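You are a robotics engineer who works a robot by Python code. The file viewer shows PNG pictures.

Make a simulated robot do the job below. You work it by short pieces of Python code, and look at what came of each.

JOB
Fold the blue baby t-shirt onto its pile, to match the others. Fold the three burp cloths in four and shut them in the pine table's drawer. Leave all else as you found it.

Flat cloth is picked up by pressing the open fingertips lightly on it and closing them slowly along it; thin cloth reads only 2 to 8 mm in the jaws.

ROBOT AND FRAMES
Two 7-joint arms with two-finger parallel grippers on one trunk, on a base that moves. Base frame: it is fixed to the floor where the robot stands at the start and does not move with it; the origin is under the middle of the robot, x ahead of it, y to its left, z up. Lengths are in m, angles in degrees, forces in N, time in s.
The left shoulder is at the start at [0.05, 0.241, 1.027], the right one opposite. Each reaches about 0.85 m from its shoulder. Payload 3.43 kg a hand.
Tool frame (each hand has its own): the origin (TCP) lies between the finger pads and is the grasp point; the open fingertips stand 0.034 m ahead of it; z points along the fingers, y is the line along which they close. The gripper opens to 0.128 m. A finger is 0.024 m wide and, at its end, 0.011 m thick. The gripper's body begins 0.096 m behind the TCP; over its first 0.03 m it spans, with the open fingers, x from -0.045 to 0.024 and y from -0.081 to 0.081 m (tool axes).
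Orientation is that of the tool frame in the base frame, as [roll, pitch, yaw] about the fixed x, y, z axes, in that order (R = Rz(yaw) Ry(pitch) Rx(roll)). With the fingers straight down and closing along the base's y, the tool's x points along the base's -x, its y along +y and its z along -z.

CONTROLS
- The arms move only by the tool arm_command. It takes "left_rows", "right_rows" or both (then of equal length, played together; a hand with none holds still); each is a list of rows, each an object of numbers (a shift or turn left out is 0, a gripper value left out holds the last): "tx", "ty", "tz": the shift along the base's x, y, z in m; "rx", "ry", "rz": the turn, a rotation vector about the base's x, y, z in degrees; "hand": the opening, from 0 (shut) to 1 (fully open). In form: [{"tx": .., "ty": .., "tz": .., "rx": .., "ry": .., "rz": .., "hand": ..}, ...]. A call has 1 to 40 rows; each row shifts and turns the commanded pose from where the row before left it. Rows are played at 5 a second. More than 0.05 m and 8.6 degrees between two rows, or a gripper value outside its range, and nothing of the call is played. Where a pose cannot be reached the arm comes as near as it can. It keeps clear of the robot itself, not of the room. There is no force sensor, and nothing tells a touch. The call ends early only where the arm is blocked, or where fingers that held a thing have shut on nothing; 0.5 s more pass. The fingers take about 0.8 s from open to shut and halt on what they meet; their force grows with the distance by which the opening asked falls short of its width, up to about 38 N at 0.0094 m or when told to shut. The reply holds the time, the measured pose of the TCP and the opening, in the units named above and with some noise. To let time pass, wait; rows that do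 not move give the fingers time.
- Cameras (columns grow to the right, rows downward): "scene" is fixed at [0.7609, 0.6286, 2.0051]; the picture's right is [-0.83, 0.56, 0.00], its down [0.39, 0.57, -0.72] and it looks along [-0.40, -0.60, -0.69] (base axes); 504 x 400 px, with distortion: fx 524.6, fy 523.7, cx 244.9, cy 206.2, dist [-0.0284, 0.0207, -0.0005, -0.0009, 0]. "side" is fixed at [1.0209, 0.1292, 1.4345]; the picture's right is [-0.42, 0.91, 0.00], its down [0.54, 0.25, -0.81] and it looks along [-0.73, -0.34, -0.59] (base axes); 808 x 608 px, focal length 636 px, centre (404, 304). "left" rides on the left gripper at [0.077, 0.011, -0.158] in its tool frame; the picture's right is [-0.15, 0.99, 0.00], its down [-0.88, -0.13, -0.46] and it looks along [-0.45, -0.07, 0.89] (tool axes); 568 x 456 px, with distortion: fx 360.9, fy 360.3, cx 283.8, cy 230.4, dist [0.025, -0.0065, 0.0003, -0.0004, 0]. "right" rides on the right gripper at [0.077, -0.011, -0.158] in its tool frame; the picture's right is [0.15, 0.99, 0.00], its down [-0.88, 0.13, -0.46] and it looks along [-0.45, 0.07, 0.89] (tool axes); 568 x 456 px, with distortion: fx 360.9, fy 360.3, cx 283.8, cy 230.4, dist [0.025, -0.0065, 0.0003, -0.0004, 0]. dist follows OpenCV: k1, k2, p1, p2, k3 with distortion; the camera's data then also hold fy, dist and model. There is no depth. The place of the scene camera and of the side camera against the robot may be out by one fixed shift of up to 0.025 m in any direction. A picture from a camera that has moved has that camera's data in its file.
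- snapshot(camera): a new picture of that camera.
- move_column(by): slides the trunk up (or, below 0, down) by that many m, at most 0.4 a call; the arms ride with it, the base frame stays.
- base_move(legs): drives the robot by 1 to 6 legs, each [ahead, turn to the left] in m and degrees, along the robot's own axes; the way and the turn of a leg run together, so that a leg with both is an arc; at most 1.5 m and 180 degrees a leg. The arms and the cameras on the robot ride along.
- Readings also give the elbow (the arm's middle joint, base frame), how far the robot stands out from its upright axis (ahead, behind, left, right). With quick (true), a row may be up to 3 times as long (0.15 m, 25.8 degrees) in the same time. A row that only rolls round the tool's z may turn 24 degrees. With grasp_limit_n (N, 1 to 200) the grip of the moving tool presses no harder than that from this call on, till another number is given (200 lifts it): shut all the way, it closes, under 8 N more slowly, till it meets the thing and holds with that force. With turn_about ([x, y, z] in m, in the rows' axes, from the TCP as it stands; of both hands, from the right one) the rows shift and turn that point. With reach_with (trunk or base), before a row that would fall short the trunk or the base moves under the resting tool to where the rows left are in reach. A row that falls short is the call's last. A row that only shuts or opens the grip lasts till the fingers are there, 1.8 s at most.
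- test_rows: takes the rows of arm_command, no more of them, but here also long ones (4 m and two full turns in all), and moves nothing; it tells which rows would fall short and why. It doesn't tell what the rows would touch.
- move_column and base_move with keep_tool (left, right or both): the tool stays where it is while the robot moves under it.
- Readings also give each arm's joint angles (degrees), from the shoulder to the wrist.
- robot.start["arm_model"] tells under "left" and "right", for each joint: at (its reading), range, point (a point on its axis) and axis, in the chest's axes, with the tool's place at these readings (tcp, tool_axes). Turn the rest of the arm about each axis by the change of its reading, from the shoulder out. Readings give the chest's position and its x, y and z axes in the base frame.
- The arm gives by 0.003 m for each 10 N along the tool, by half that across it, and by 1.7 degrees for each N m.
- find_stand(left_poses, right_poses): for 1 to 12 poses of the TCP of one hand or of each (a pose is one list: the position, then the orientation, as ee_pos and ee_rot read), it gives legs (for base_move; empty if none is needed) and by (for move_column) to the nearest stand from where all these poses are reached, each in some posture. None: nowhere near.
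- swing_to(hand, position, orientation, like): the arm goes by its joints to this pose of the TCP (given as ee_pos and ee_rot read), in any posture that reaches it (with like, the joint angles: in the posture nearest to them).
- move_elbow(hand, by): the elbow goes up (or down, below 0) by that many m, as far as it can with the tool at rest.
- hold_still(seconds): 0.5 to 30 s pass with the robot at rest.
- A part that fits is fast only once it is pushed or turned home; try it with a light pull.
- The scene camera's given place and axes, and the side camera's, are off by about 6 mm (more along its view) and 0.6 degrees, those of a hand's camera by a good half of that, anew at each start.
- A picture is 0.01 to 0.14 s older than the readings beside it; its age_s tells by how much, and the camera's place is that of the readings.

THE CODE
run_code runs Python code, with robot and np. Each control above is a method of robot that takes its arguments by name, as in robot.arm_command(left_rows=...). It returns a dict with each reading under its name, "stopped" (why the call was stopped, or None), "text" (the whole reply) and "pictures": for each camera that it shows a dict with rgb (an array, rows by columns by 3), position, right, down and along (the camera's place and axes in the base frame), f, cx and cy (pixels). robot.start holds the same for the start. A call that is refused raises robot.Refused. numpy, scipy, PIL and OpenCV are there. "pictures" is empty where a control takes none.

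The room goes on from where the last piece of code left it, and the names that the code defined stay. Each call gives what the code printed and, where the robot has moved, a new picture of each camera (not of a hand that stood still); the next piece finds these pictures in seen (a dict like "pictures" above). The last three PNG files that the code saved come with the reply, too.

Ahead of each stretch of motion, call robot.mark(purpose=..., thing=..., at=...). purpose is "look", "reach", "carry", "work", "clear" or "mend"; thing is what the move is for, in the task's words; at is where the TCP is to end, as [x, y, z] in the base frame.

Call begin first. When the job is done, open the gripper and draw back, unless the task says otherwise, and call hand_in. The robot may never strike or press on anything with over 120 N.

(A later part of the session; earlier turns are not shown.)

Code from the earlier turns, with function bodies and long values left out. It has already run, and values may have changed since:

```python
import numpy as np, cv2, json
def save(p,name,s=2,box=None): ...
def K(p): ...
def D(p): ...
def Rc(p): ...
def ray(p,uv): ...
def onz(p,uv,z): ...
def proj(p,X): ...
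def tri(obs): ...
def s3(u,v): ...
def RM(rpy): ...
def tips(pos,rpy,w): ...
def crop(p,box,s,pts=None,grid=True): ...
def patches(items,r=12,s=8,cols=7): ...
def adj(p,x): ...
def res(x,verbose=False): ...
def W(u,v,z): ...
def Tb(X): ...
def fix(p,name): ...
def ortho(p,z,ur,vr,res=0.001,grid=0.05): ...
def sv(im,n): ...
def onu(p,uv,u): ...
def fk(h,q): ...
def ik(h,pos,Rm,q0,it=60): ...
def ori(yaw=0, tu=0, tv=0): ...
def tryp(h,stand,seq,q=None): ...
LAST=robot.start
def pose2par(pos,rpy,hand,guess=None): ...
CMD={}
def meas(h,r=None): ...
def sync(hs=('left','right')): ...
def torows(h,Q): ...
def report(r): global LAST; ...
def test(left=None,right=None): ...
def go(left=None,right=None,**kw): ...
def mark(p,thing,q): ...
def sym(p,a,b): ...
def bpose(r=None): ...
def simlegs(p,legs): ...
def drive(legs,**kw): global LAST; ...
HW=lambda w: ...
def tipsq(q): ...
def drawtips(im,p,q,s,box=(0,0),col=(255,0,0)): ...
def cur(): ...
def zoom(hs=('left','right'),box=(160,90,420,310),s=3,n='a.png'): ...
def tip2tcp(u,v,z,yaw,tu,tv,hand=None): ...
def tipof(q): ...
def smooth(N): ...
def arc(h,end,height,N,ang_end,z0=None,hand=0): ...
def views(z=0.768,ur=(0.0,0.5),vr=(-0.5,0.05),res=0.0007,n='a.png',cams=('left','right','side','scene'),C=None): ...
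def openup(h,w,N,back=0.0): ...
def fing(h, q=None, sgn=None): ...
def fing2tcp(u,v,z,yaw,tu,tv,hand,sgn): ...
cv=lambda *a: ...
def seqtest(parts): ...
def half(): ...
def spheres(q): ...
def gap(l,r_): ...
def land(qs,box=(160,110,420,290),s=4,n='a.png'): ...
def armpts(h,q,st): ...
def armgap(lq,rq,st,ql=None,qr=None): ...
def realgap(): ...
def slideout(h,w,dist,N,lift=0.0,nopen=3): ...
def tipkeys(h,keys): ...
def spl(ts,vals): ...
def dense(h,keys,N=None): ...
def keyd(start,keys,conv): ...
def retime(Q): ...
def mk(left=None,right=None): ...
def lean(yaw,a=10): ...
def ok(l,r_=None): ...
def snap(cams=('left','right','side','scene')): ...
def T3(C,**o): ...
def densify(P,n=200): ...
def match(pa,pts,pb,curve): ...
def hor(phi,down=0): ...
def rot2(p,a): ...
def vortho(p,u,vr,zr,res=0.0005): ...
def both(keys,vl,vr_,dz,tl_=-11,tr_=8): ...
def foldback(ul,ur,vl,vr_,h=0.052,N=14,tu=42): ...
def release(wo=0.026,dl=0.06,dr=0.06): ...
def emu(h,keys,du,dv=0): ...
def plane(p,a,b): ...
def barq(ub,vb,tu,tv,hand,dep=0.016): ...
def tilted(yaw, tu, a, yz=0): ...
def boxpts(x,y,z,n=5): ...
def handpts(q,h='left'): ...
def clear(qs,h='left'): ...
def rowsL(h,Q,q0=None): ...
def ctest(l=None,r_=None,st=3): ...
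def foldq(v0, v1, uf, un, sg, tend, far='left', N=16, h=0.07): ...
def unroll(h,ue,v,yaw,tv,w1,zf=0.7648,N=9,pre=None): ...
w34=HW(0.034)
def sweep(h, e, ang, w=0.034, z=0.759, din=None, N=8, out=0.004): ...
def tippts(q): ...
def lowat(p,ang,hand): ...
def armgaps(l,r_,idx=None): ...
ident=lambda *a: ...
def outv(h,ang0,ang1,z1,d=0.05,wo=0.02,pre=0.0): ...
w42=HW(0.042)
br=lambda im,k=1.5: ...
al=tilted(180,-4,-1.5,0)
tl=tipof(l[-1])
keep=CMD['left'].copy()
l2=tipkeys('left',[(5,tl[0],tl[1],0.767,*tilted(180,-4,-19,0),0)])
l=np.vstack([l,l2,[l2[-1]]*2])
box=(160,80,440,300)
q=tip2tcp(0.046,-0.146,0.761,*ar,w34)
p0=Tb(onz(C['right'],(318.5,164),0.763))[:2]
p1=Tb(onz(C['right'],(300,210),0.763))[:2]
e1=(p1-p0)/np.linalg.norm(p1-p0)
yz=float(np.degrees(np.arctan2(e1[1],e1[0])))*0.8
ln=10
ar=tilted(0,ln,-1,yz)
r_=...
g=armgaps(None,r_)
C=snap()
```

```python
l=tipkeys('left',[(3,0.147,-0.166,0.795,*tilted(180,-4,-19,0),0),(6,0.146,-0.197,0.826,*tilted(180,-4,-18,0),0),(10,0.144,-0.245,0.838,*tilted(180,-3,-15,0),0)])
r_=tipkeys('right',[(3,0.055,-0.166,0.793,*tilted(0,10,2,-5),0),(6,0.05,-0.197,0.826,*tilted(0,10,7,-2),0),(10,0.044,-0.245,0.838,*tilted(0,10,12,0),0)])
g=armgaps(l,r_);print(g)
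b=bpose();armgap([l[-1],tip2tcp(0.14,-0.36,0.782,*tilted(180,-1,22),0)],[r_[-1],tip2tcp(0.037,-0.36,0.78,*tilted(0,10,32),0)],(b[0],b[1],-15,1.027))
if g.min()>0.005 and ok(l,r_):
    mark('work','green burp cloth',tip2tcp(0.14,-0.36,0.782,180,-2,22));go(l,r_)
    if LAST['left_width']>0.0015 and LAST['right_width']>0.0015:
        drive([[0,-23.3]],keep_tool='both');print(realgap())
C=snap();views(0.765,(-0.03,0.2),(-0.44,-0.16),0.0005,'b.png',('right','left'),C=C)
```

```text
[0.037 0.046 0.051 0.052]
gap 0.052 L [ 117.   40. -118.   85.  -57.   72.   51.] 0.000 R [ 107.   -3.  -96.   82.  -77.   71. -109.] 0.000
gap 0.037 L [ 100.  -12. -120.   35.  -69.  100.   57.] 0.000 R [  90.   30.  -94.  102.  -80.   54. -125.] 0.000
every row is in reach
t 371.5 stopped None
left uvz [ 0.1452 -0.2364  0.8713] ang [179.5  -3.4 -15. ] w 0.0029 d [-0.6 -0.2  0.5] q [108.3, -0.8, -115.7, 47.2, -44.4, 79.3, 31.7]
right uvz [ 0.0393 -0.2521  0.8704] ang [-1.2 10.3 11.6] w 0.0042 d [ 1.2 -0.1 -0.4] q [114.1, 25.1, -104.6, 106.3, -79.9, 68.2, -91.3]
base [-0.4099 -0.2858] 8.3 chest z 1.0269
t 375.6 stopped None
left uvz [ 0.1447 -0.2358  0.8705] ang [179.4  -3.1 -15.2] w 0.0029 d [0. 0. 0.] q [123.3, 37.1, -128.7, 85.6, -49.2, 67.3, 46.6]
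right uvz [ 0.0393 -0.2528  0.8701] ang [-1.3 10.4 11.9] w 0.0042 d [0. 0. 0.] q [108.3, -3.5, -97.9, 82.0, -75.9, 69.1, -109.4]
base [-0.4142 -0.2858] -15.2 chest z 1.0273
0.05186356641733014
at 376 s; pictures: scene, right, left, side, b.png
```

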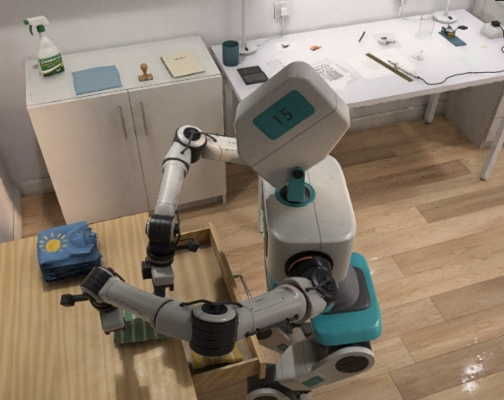

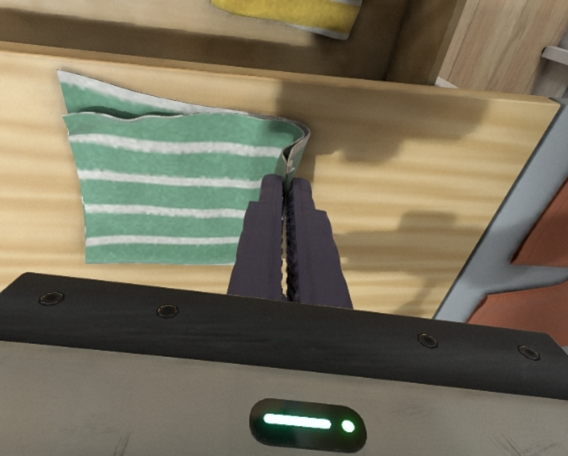

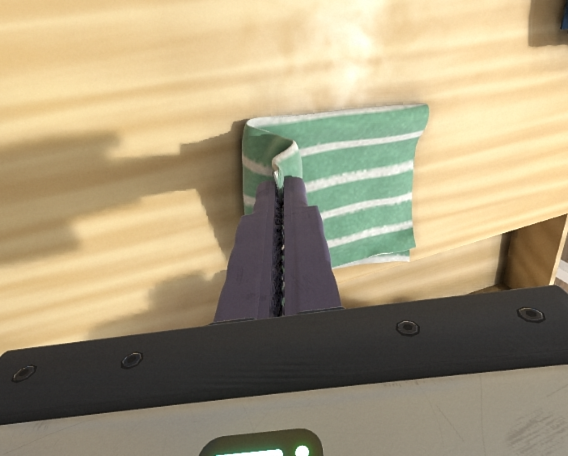

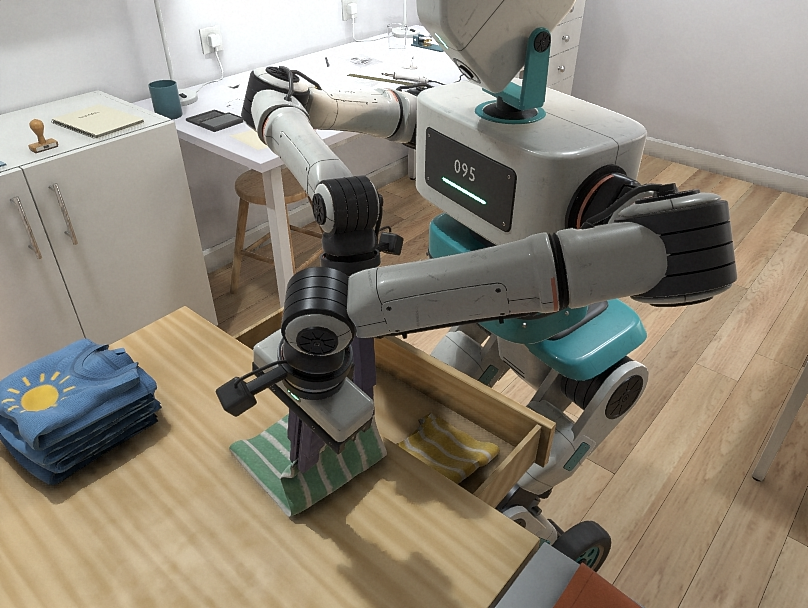

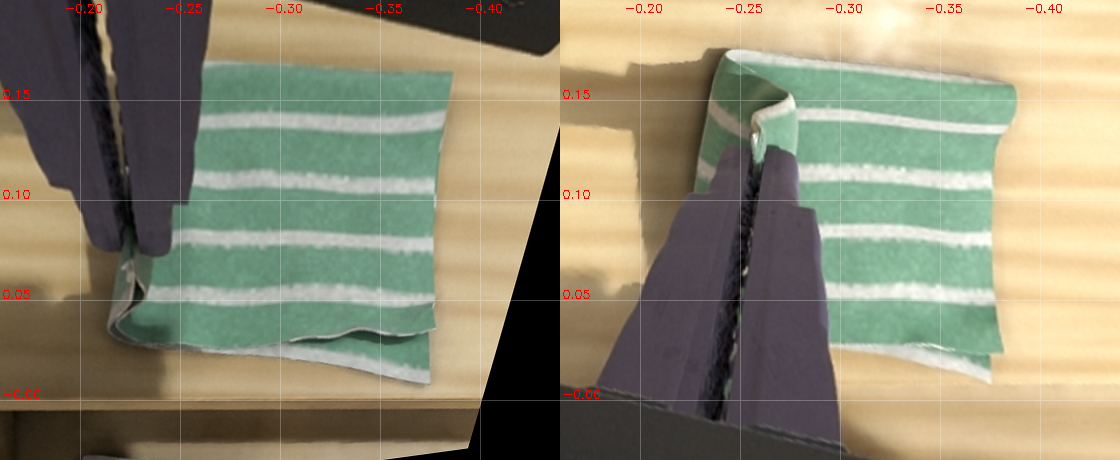

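```python
l=tipkeys('left',[(4,0.142,-0.295,0.832,*tilted(180,-2,2),0),(8,0.139,-0.34,0.806,*tilted(180,-1,16),0),(11,0.138,-0.358,0.781,*tilted(180,-1,22),0)])
r_=tipkeys('right',[(4,0.042,-0.295,0.832,*tilted(0,10,21),0),(8,0.04,-0.34,0.805,*tilted(0,10,28),0),(11,0.039,-0.357,0.779,*tilted(0,10,32),0)])
g=armgaps(l,r_);print(g,clear(l))
if g.min()>0.005 and ok(l,r_):
    go(l,r_);C1=snap()
    l=outv('left',tilted(180,-1,22),tilted(180,0,4),0.787,0.045);r_=outv('right',tilted(0,10,32),tilted(0,10,16),0.784,0.05)
    g=armgaps(l,r_);print(g,clear(l))
    if g.min()>0.005 and ok(l,r_):
        mark('clear','green burp cloth',l[-1]);go(l,r_)
C=snap();sv(crop(C['side'],(210,370,400,530),5),'a.png');views(0.77,(-0.03,0.2),(-0.44,-0.19),0.0005,'b.png',C=C)
```

```text
[0.046 0.039 0.034 0.033 0.033] {'table': (0.017, 10), 'front': (0.31, 10), 'wl': (0.215, 0), 'wr': (0.214, 10), 'floor': (0.115, 10), 'pile': (0.025, 10)}
every row is in reach
t 378.4 stopped None
left uvz [ 0.1376 -0.3709  0.8124] ang [180.2  -1.1  21.9] w 0.0029 d [-1.  -0.1 -0.1] q [102.3, -12.0, -125.9, 37.2, -62.5, 97.3, 56.9]
right uvz [ 0.033  -0.3748  0.8074] ang [-3.2 10.9 31.4] w 0.0042 d [-0.1 -0.1  0. ] q [92.7, 29.2, -97.5, 101.2, -78.9, 51.5, -124.3]
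base [-0.4142 -0.2858] -15.2 chest z 1.0275
[0.033 0.033 0.032 0.032 0.032 0.032] {'table': (0.016, 2), 'front': (0.311, 0), 'wl': (0.261, 2), 'wr': (0.217, 0), 'floor': (0.114, 2), 'pile': (0.028, 0)}
every row is in reach
t 381.6 stopped None
left uvz [ 0.1381 -0.4037  0.8611] ang [180.    0.1   4.1] w 0.0202 d [ 0.1 -0.2  0.2] q [109.9, -1.3, -117.2, 51.6, -59.2, 86.0, 61.2]
right uvz [ 0.0323 -0.4152  0.8562] ang [-1.5 10.5 16.1] w 0.02 d [-0.8 -0.1  0. ] q [104.6, 26.5, -98.7, 100.3, -77.7, 66.5, -121.2]
base [-0.4142 -0.2858] -15.2 chest z 1.0281
at 382 s; pictures: scene, right, left, side, a.png, b.png
```

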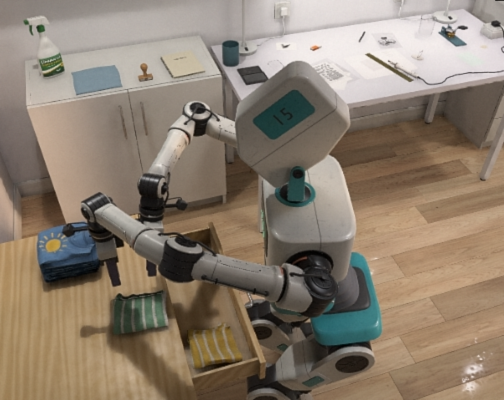

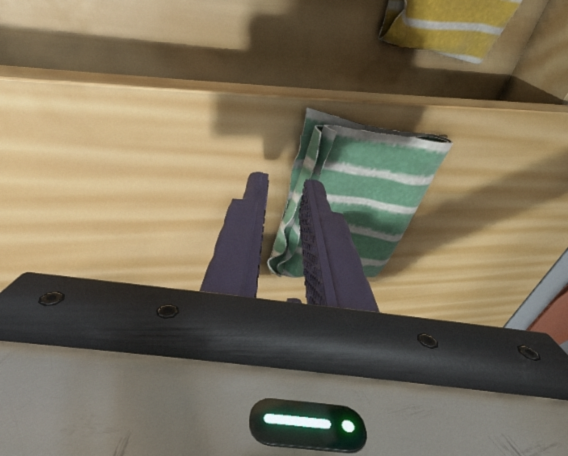

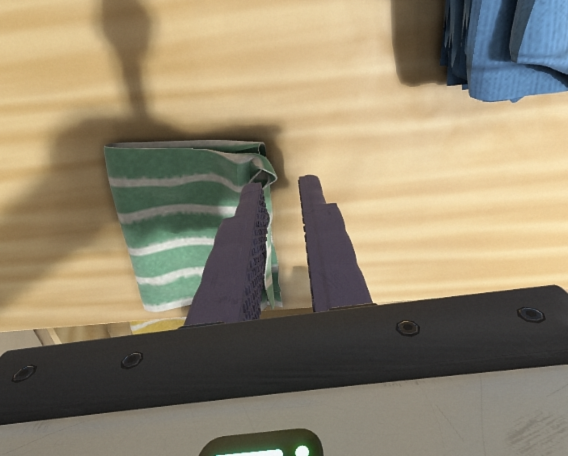

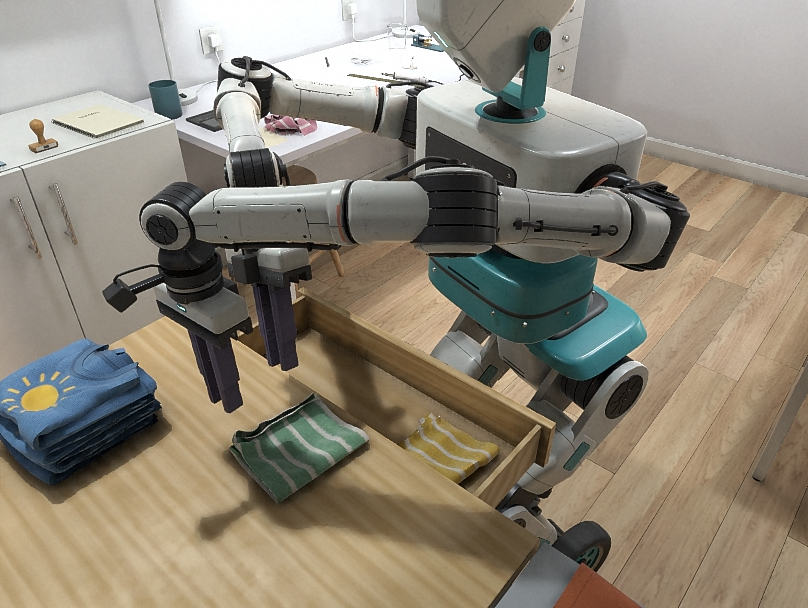

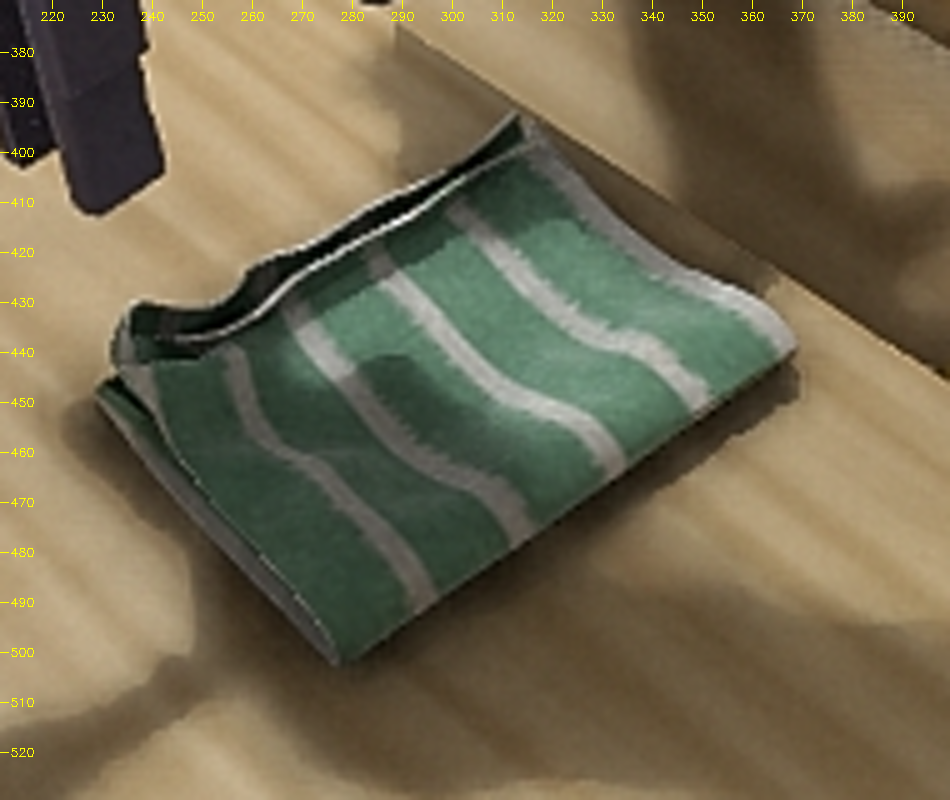

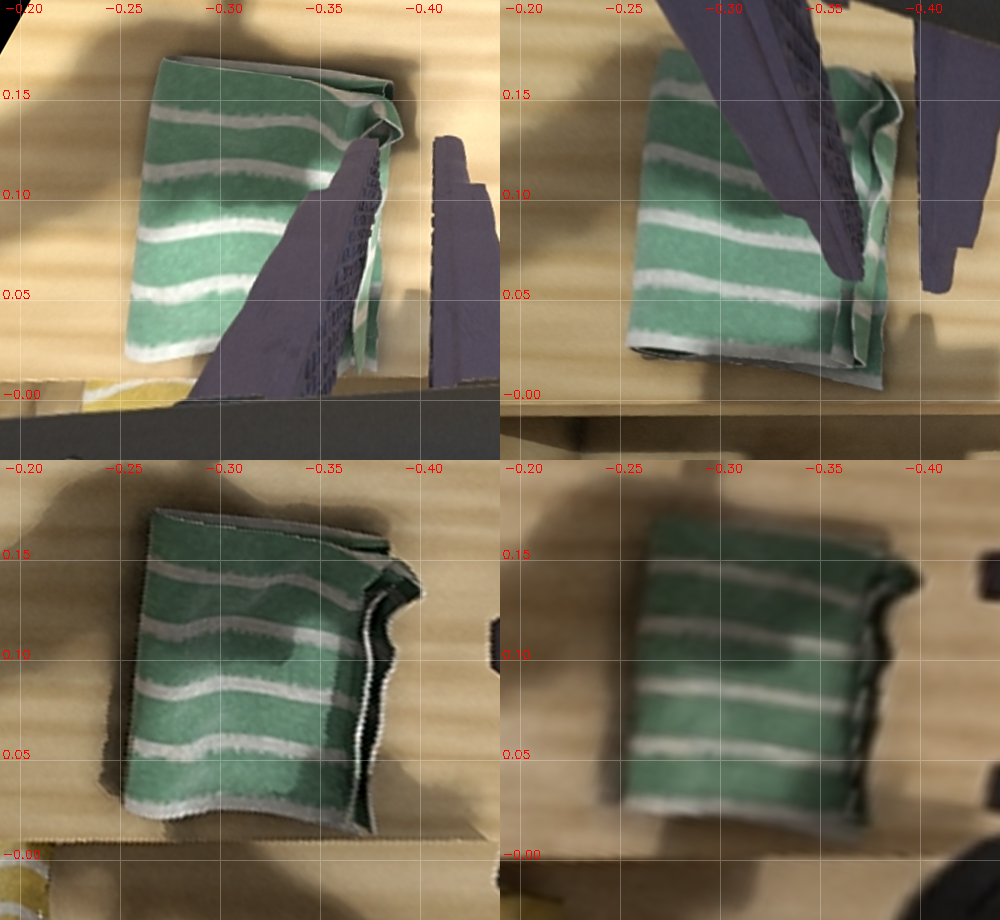

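```python
al=tilted(180,0,-3,-6.5)
l=tipkeys('left',[(5,0.12,-0.335,0.835,178,0,0,HW(0.034)),(9,0.095,-0.277,0.805,*al,w42)])
r_=tipkeys('right',[(5,0.0,-0.49,0.85,-15,6,8,HW(0.024)),(11,-0.07,-0.60,0.89,-45,0,0,HW(0.03))])
g=armgaps(l,r_);print(g,clear(r_,'right'))
if g.min()>0.005 and ok(l,r_):
    mark('reach','green burp cloth',l[-1]);go(l,r_)
C=snap();box=(120,20,460,300)
q=tip2tcp(0.0955,-0.278,0.762,*al,w42)
sv(drawtips(crop(C['left'],box,3),C['left'],q,3,box),'a.png')
```

```text
[0.044 0.065 0.152 0.209 0.209] {'table': (0.06, 0), 'front': (0.179, 10), 'wl': (0.304, 0), 'wr': (0.144, 6), 'floor': (0.158, 0), 'pile': (0.126, 0)}
every row is in reach
t 384.4 stopped None
left uvz [ 0.0947 -0.2754  0.8395] ang [173.6  -0.3  -2.9] w 0.0422 d [-0.5 -0.2  0.5] q [118.0, 29.9, -120.2, 94.2, -64.8, 71.7, 62.8]
right uvz [-0.0706 -0.5995  0.9236] ang [-45.    0.1   0.1] w 0.0301 d [-0.6  0.5 -0.4] q [122.3, 48.4, -105.1, 109.5, -67.1, 92.1, -91.4]
base [-0.4142 -0.2858] -15.2 chest z 1.0272
at 384 s; pictures: scene, right, left, side, a.png
```

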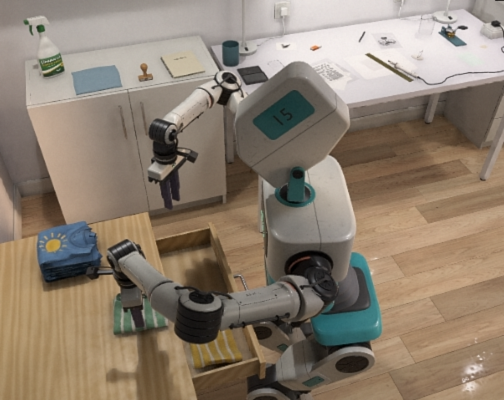

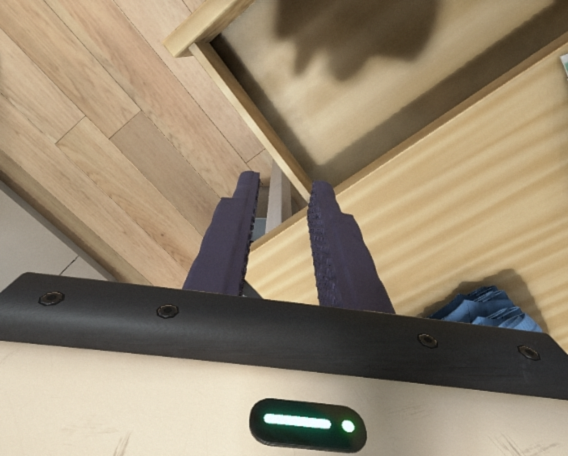

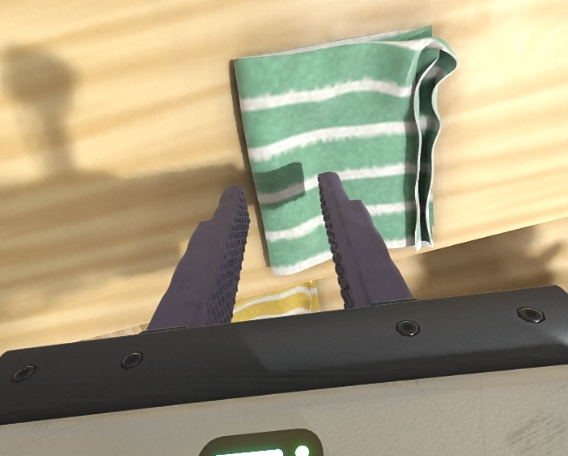

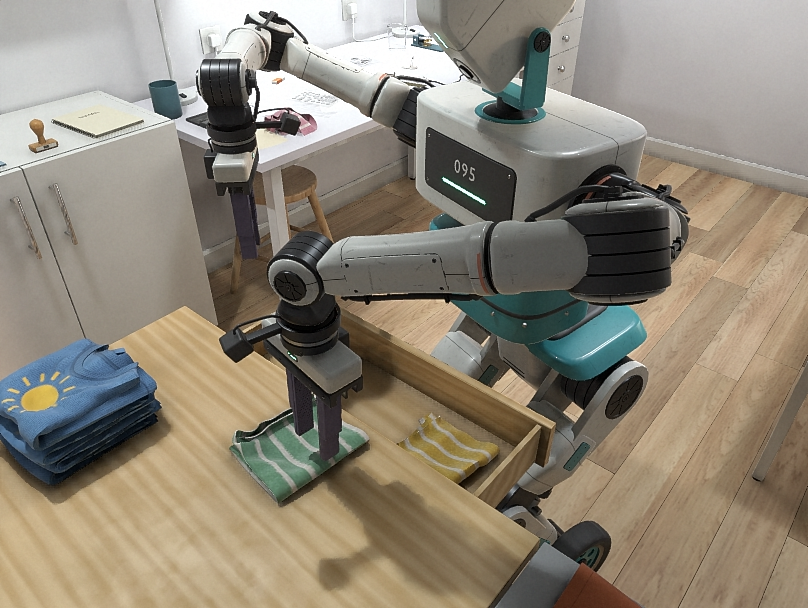

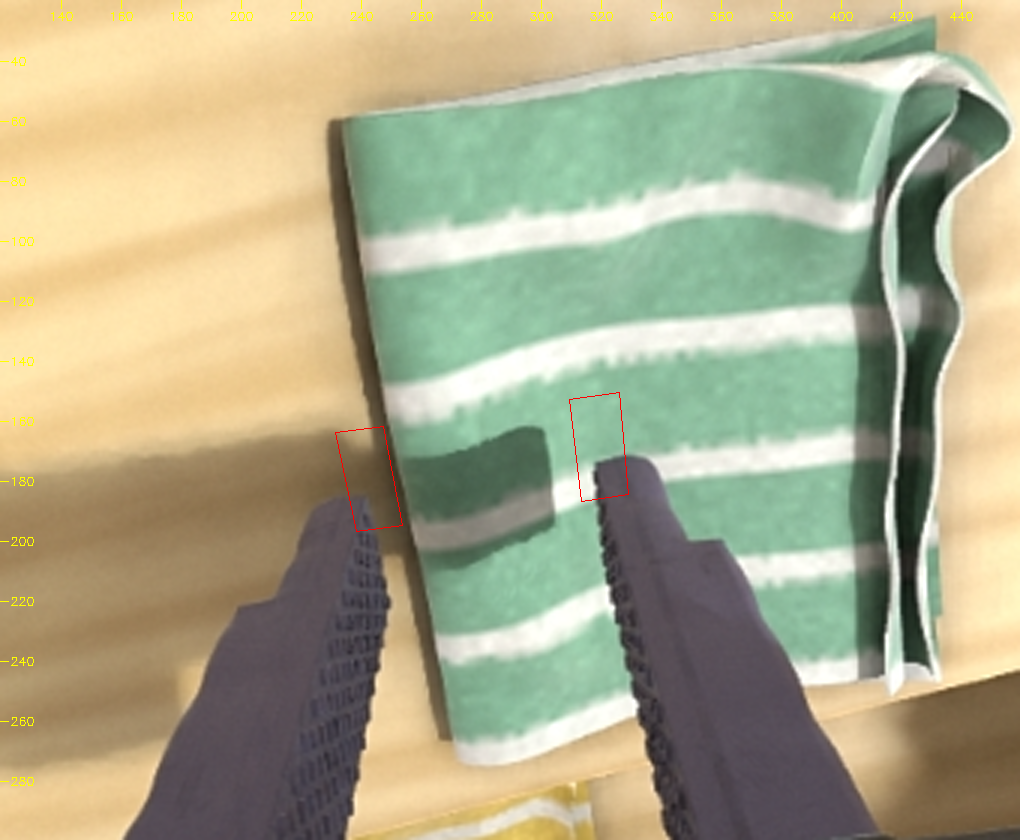

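```python
l=sweep('left',(0.0975,-0.2598),al,w=0.042,z=0.7605,din=(-0.113,-0.994),N=9,out=0.004)
if ok(l): mark('reach','green burp cloth',l[-1]);go(l)
C1=snap();tl=tipof(CMD['left'])
if LAST['left_width']>0.004:
    l=tipkeys('left',[(4,tl[0]-0.002,tl[1]-0.003,0.79,*tilted(180,0,-12,-5),0),(8,tl[0]-0.01,tl[1]-0.015,0.832,*tilted(180,0,-24,-4),0),(12,0.055,-0.34,0.875,*tilted(180,0,-34,-2),0),(17,-0.045,-0.40,0.878,*tilted(180,0,-46,0),0),(21,-0.088,-0.44,0.835,*tilted(180,0,-54,0),0),(25,-0.092,-0.455,0.775,*tilted(180,0,-58,0),0)])
    g=armgaps(l,None);print(g,clear(l))
    if g.min()>0.02 and ok(l): mark('carry','green burp cloth',tip2tcp(-0.092,-0.335,0.68,180,0,-18));go(l)
C=snap();sv(crop(C1['left'],(160,40,460,300),3),'b.png');sv(br(crop(C['side'],(250,290,450,470),5),1.3),'a.png');sv(br(crop(C['left'],(80,20,330,260),4),1.3),'c.png')
```

```text
every row is in reach
t 387.7 stopped None
left uvz [ 0.0936 -0.2939  0.7963] ang [173.7  -0.   -3. ] w 0.0035 d [-0.  -0.1  1.8] q [112.9, 26.6, -121.2, 93.1, -68.3, 67.0, 65.4]
right uvz [-0.0705 -0.5993  0.9238] ang [-44.9   0.1   0. ] w 0.0301 d [-0.5  0.7 -0.2] q [122.3, 48.3, -105.1, 109.5, -67.1, 92.1, -91.4]
base [-0.4142 -0.2858] -15.2 chest z 1.0272
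at 388 s; pictures: scene, left, side, b.png, a.png, c.png
```

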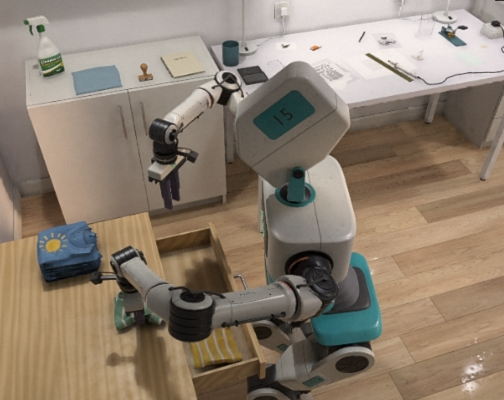

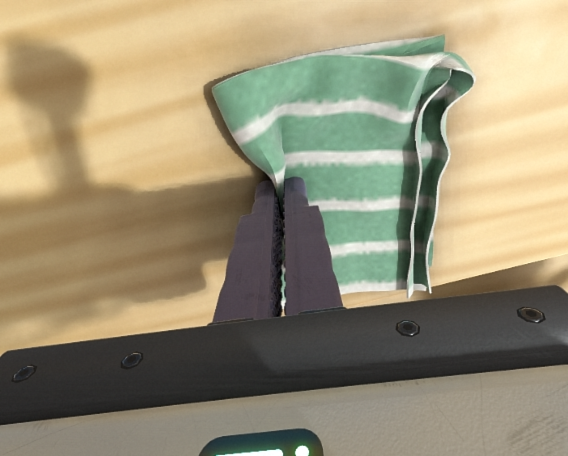

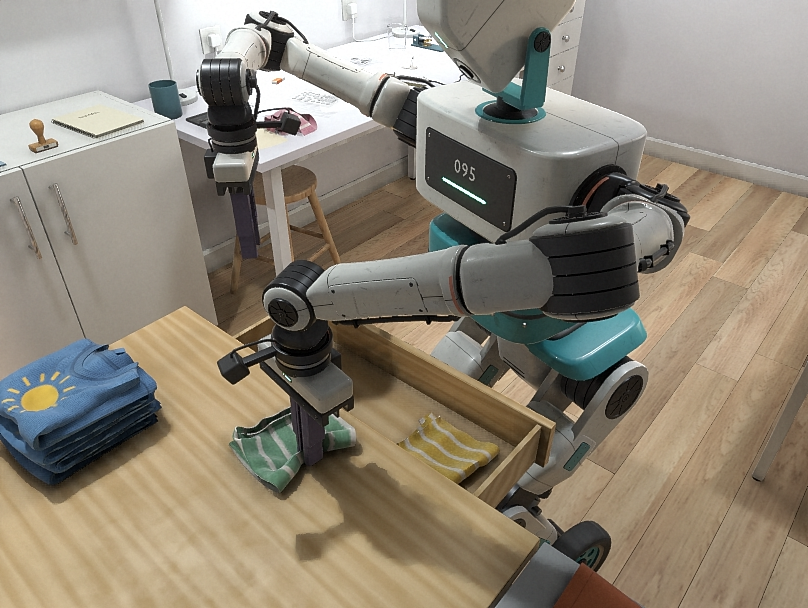

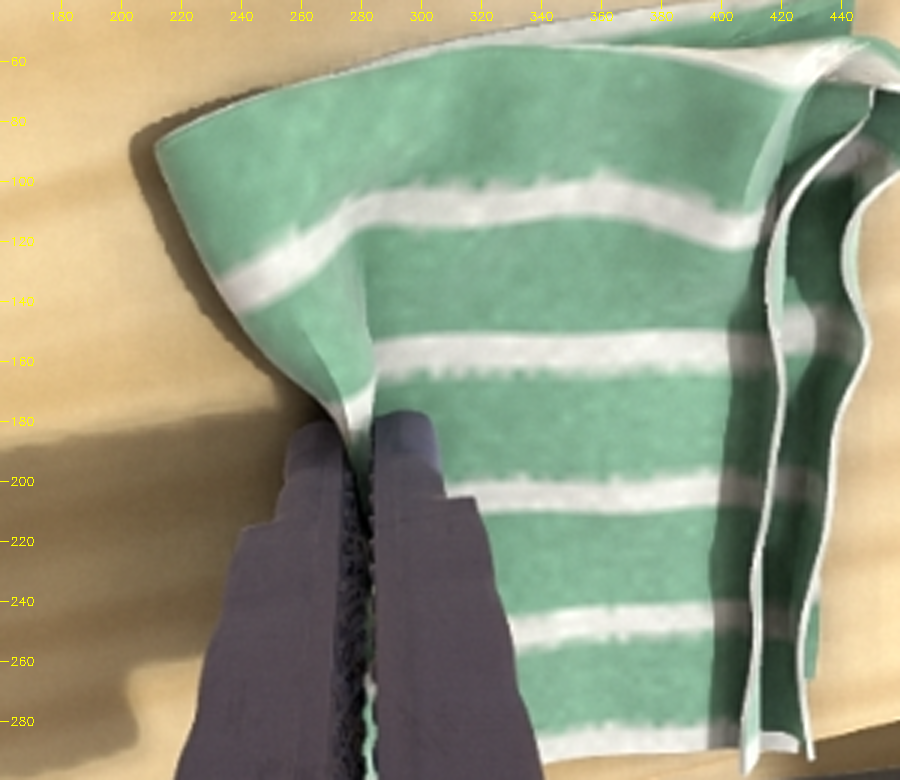

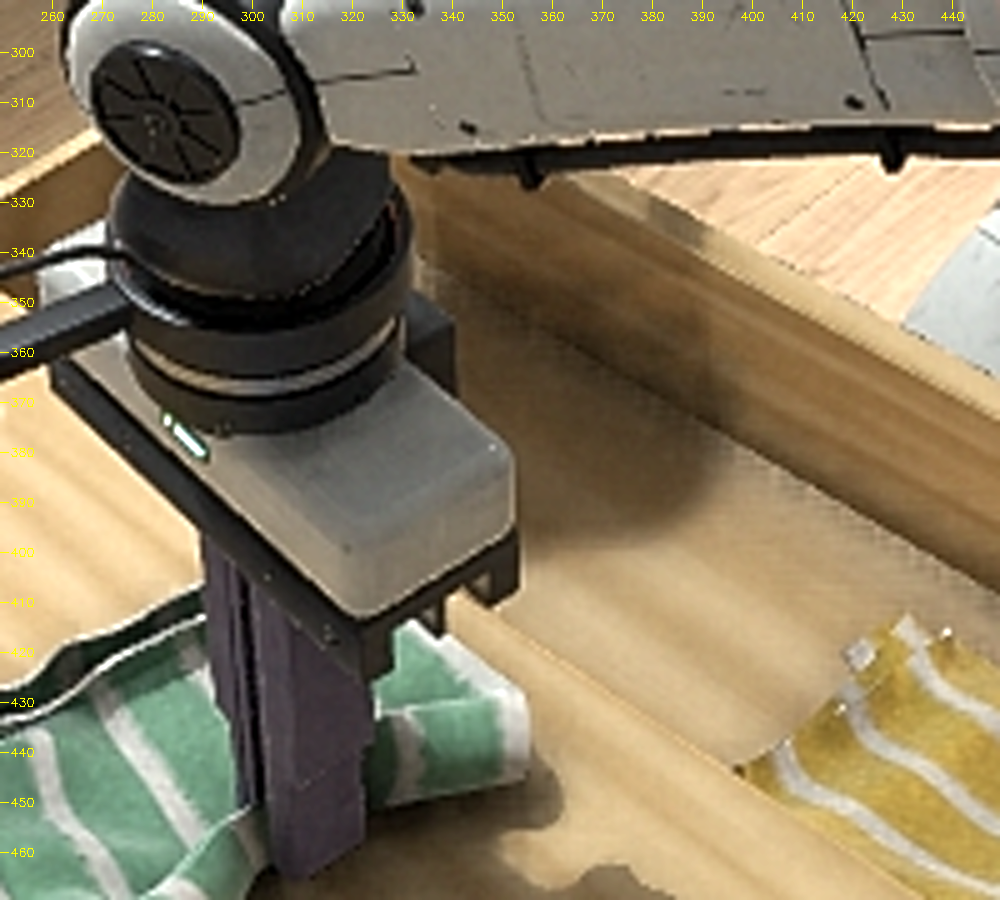

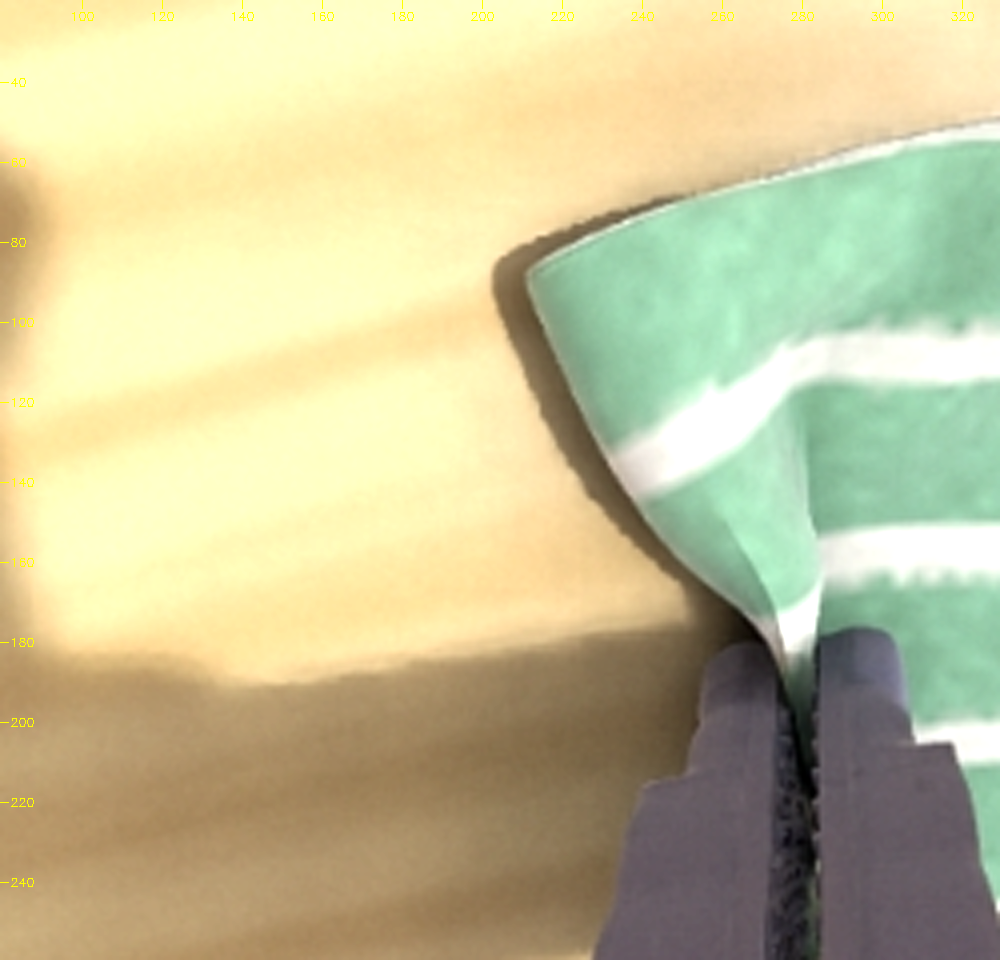

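```python
Lg=tipkeys('left',[(4,tl[0]-0.002,tl[1]-0.003,0.79,*tilted(180,0,-12,-5),0),(8,tl[0]-0.01,tl[1]-0.015,0.832,*tilted(180,0,-24,-4),0),(12,0.055,-0.34,0.875,*tilted(180,0,-34,-2),0),(17,-0.045,-0.40,0.878,*tilted(180,0,-46,0),0),(21,-0.088,-0.44,0.835,*tilted(180,0,-54,0),0),(25,-0.092,-0.455,0.775,*tilted(180,0,-58,0),0)])
g=armgaps(Lg,None);print(g,clear(Lg))
if g.min()>0.02 and ok(Lg): mark('carry','green burp cloth',tip2tcp(-0.092,-0.335,0.68,180,0,-18));go(Lg[:11])
C=snap();sv(br(crop(C['side'],(210,320,410,500),5),1.3),'a.png');sv(br(crop(C['scene'],(100,260,200,350),8),1.3),'b.png')
```

```text
[0.209 0.22  0.223 0.214 0.191 0.163 0.139 0.144 0.156] {'table': (0.005, 0), 'front': (0.062, 24), 'wl': (0.163, 24), 'wr': (0.158, 24), 'floor': (0.103, 0), 'pile': (0.146, 0)}
every row is in reach
t 390.3 stopped None
left uvz [ 0.0659 -0.3142  0.8995] ang [177.4  -1.5 -31.5] w 0.0035 d [ 0.5 -0.8  0.9] q [117.0, 46.6, -110.9, 106.1, -58.8, 55.7, 63.0]
right uvz [-0.0703 -0.5994  0.9236] ang [-44.9   0.1   0.1] w 0.0301 d [-0.3  0.6 -0.4] q [122.3, 48.3, -105.1, 109.5, -67.1, 92.0, -91.4]
base [-0.4142 -0.2858] -15.2 chest z 1.0274
at 390 s; pictures: scene, left, side, a.png, b.png
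```

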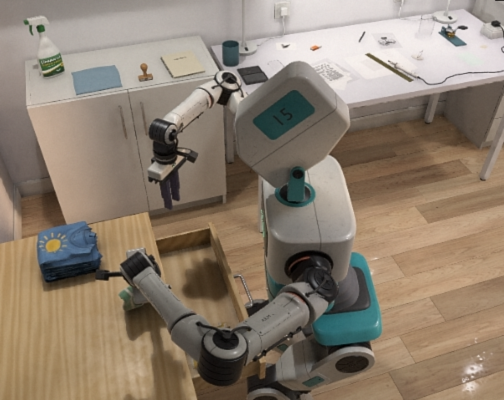

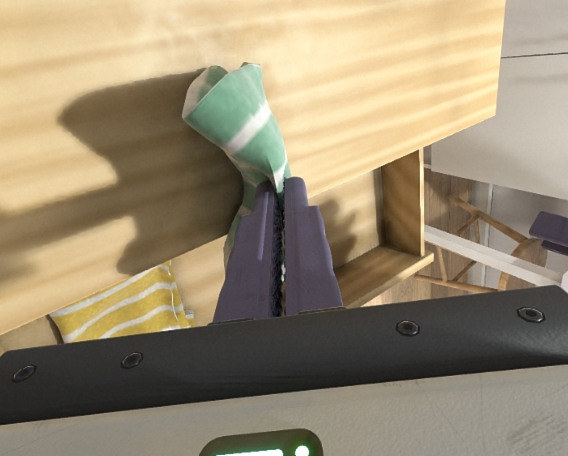

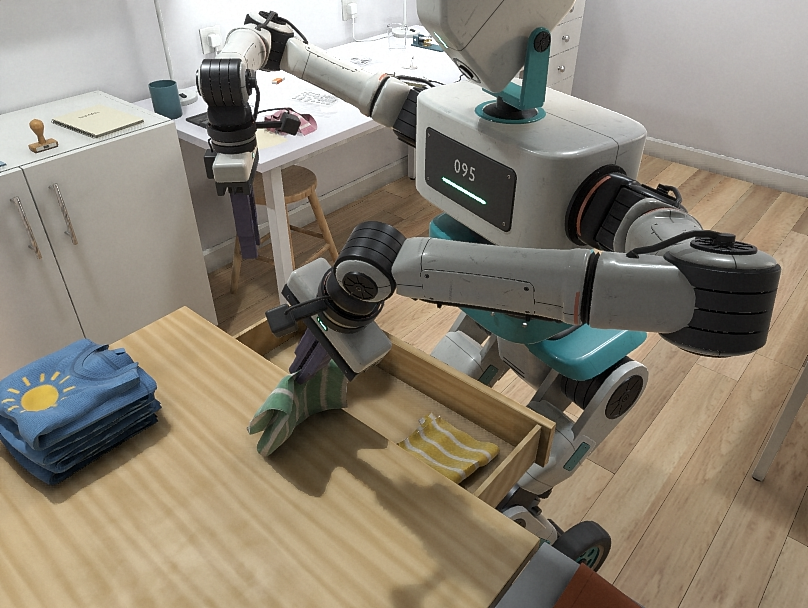

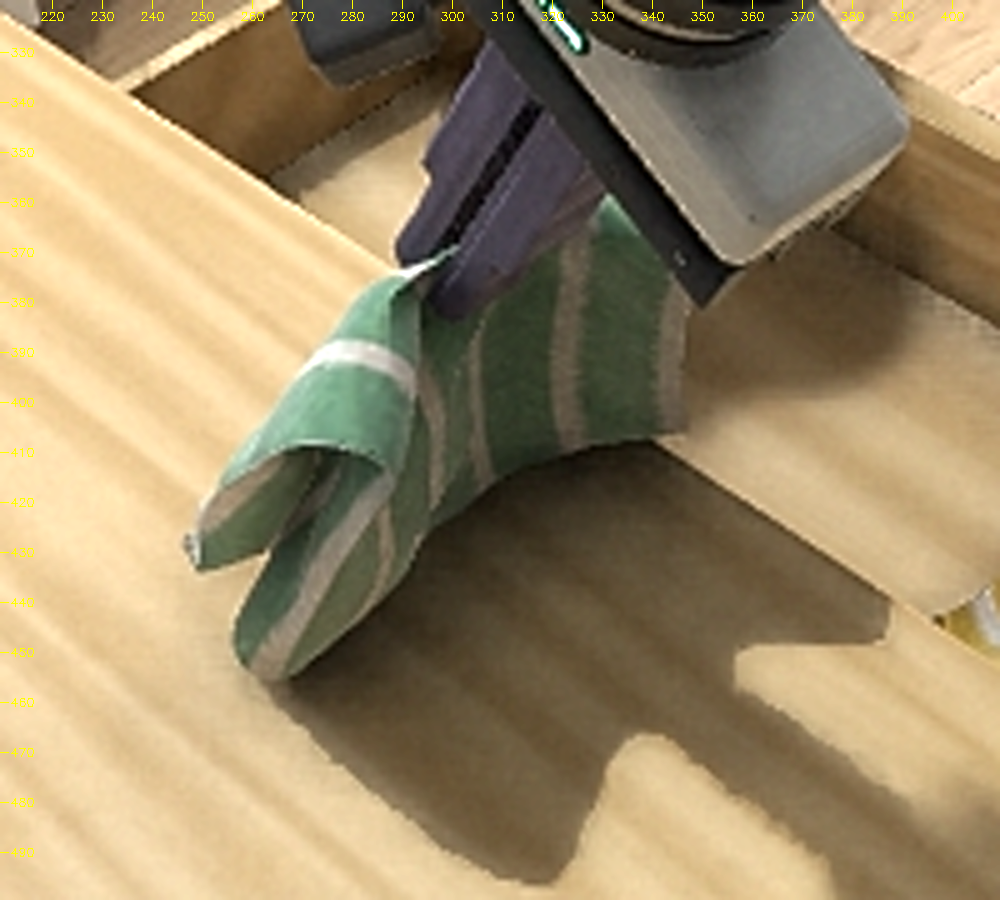

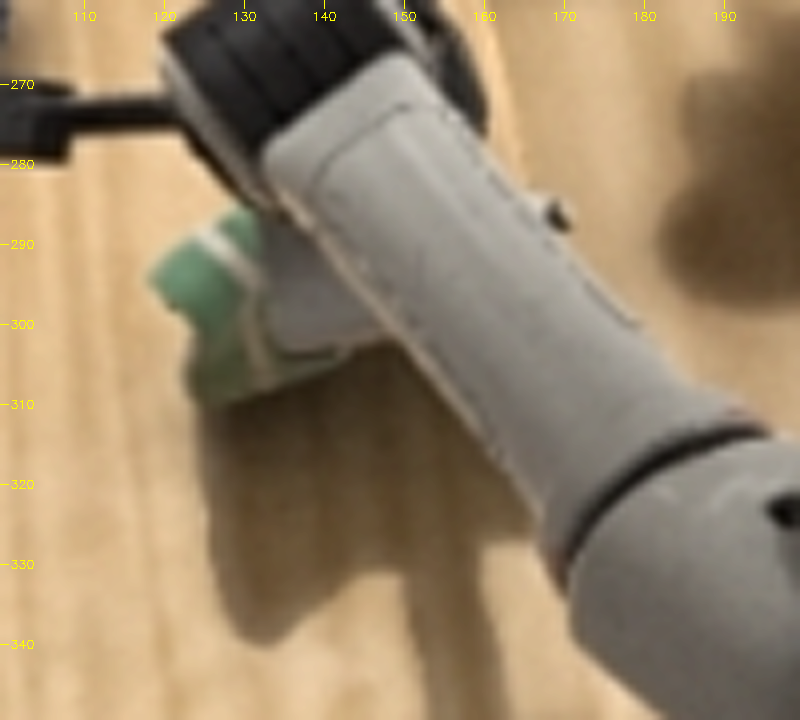

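```python
l=tipkeys('left',[(5,-0.04,-0.40,0.88,*tilted(180,0,-46,0),0),(9,-0.088,-0.445,0.835,*tilted(180,0,-54,0),0),(13,-0.092,-0.458,0.778,*tilted(180,0,-58,0),0),(16,-0.092,-0.44,0.762,*tilted(180,0,-57,0),0),(20,-0.092,-0.40,0.746,*tilted(180,0,-52,0),0),(24,-0.092,-0.365,0.722,*tilted(180,0,-42,0),0)])
g=armgaps(l,None);print(g.min(),clear(l))
if g.min()>0.02 and ok(l): go(l)
C=snap();sv(br(crop(C['side'],(280,310,460,470),5),1.3),'a.png');sv(br(crop(C['left'],(100,20,400,280),3.5),1.2),'c.png')
```

```text
0.134 {'table': (0.068, 17), 'front': (0.054, 17), 'wl': (0.104, 23), 'wr': (0.156, 12), 'floor': (0.053, 23), 'pile': (0.177, 0)}
every row is in reach
t 395.9 stopped None
left uvz [-0.0922 -0.3429  0.7479] ang [180.    0.3 -42. ] w 0.0035 d [-0.2 -0.7  0.6] q [93.3, 48.7, -119.1, 137.3, -130.3, 31.7, 120.9]
right uvz [-0.0703 -0.5994  0.9238] ang [-44.9   0.1   0. ] w 0.0301 d [-0.3  0.6 -0.2] q [122.4, 48.3, -105.0, 109.4, -66.9, 92.2, -91.5]
base [-0.4142 -0.2858] -15.2 chest z 1.026
at 396 s; pictures: scene, left, side, a.png, c.png
```

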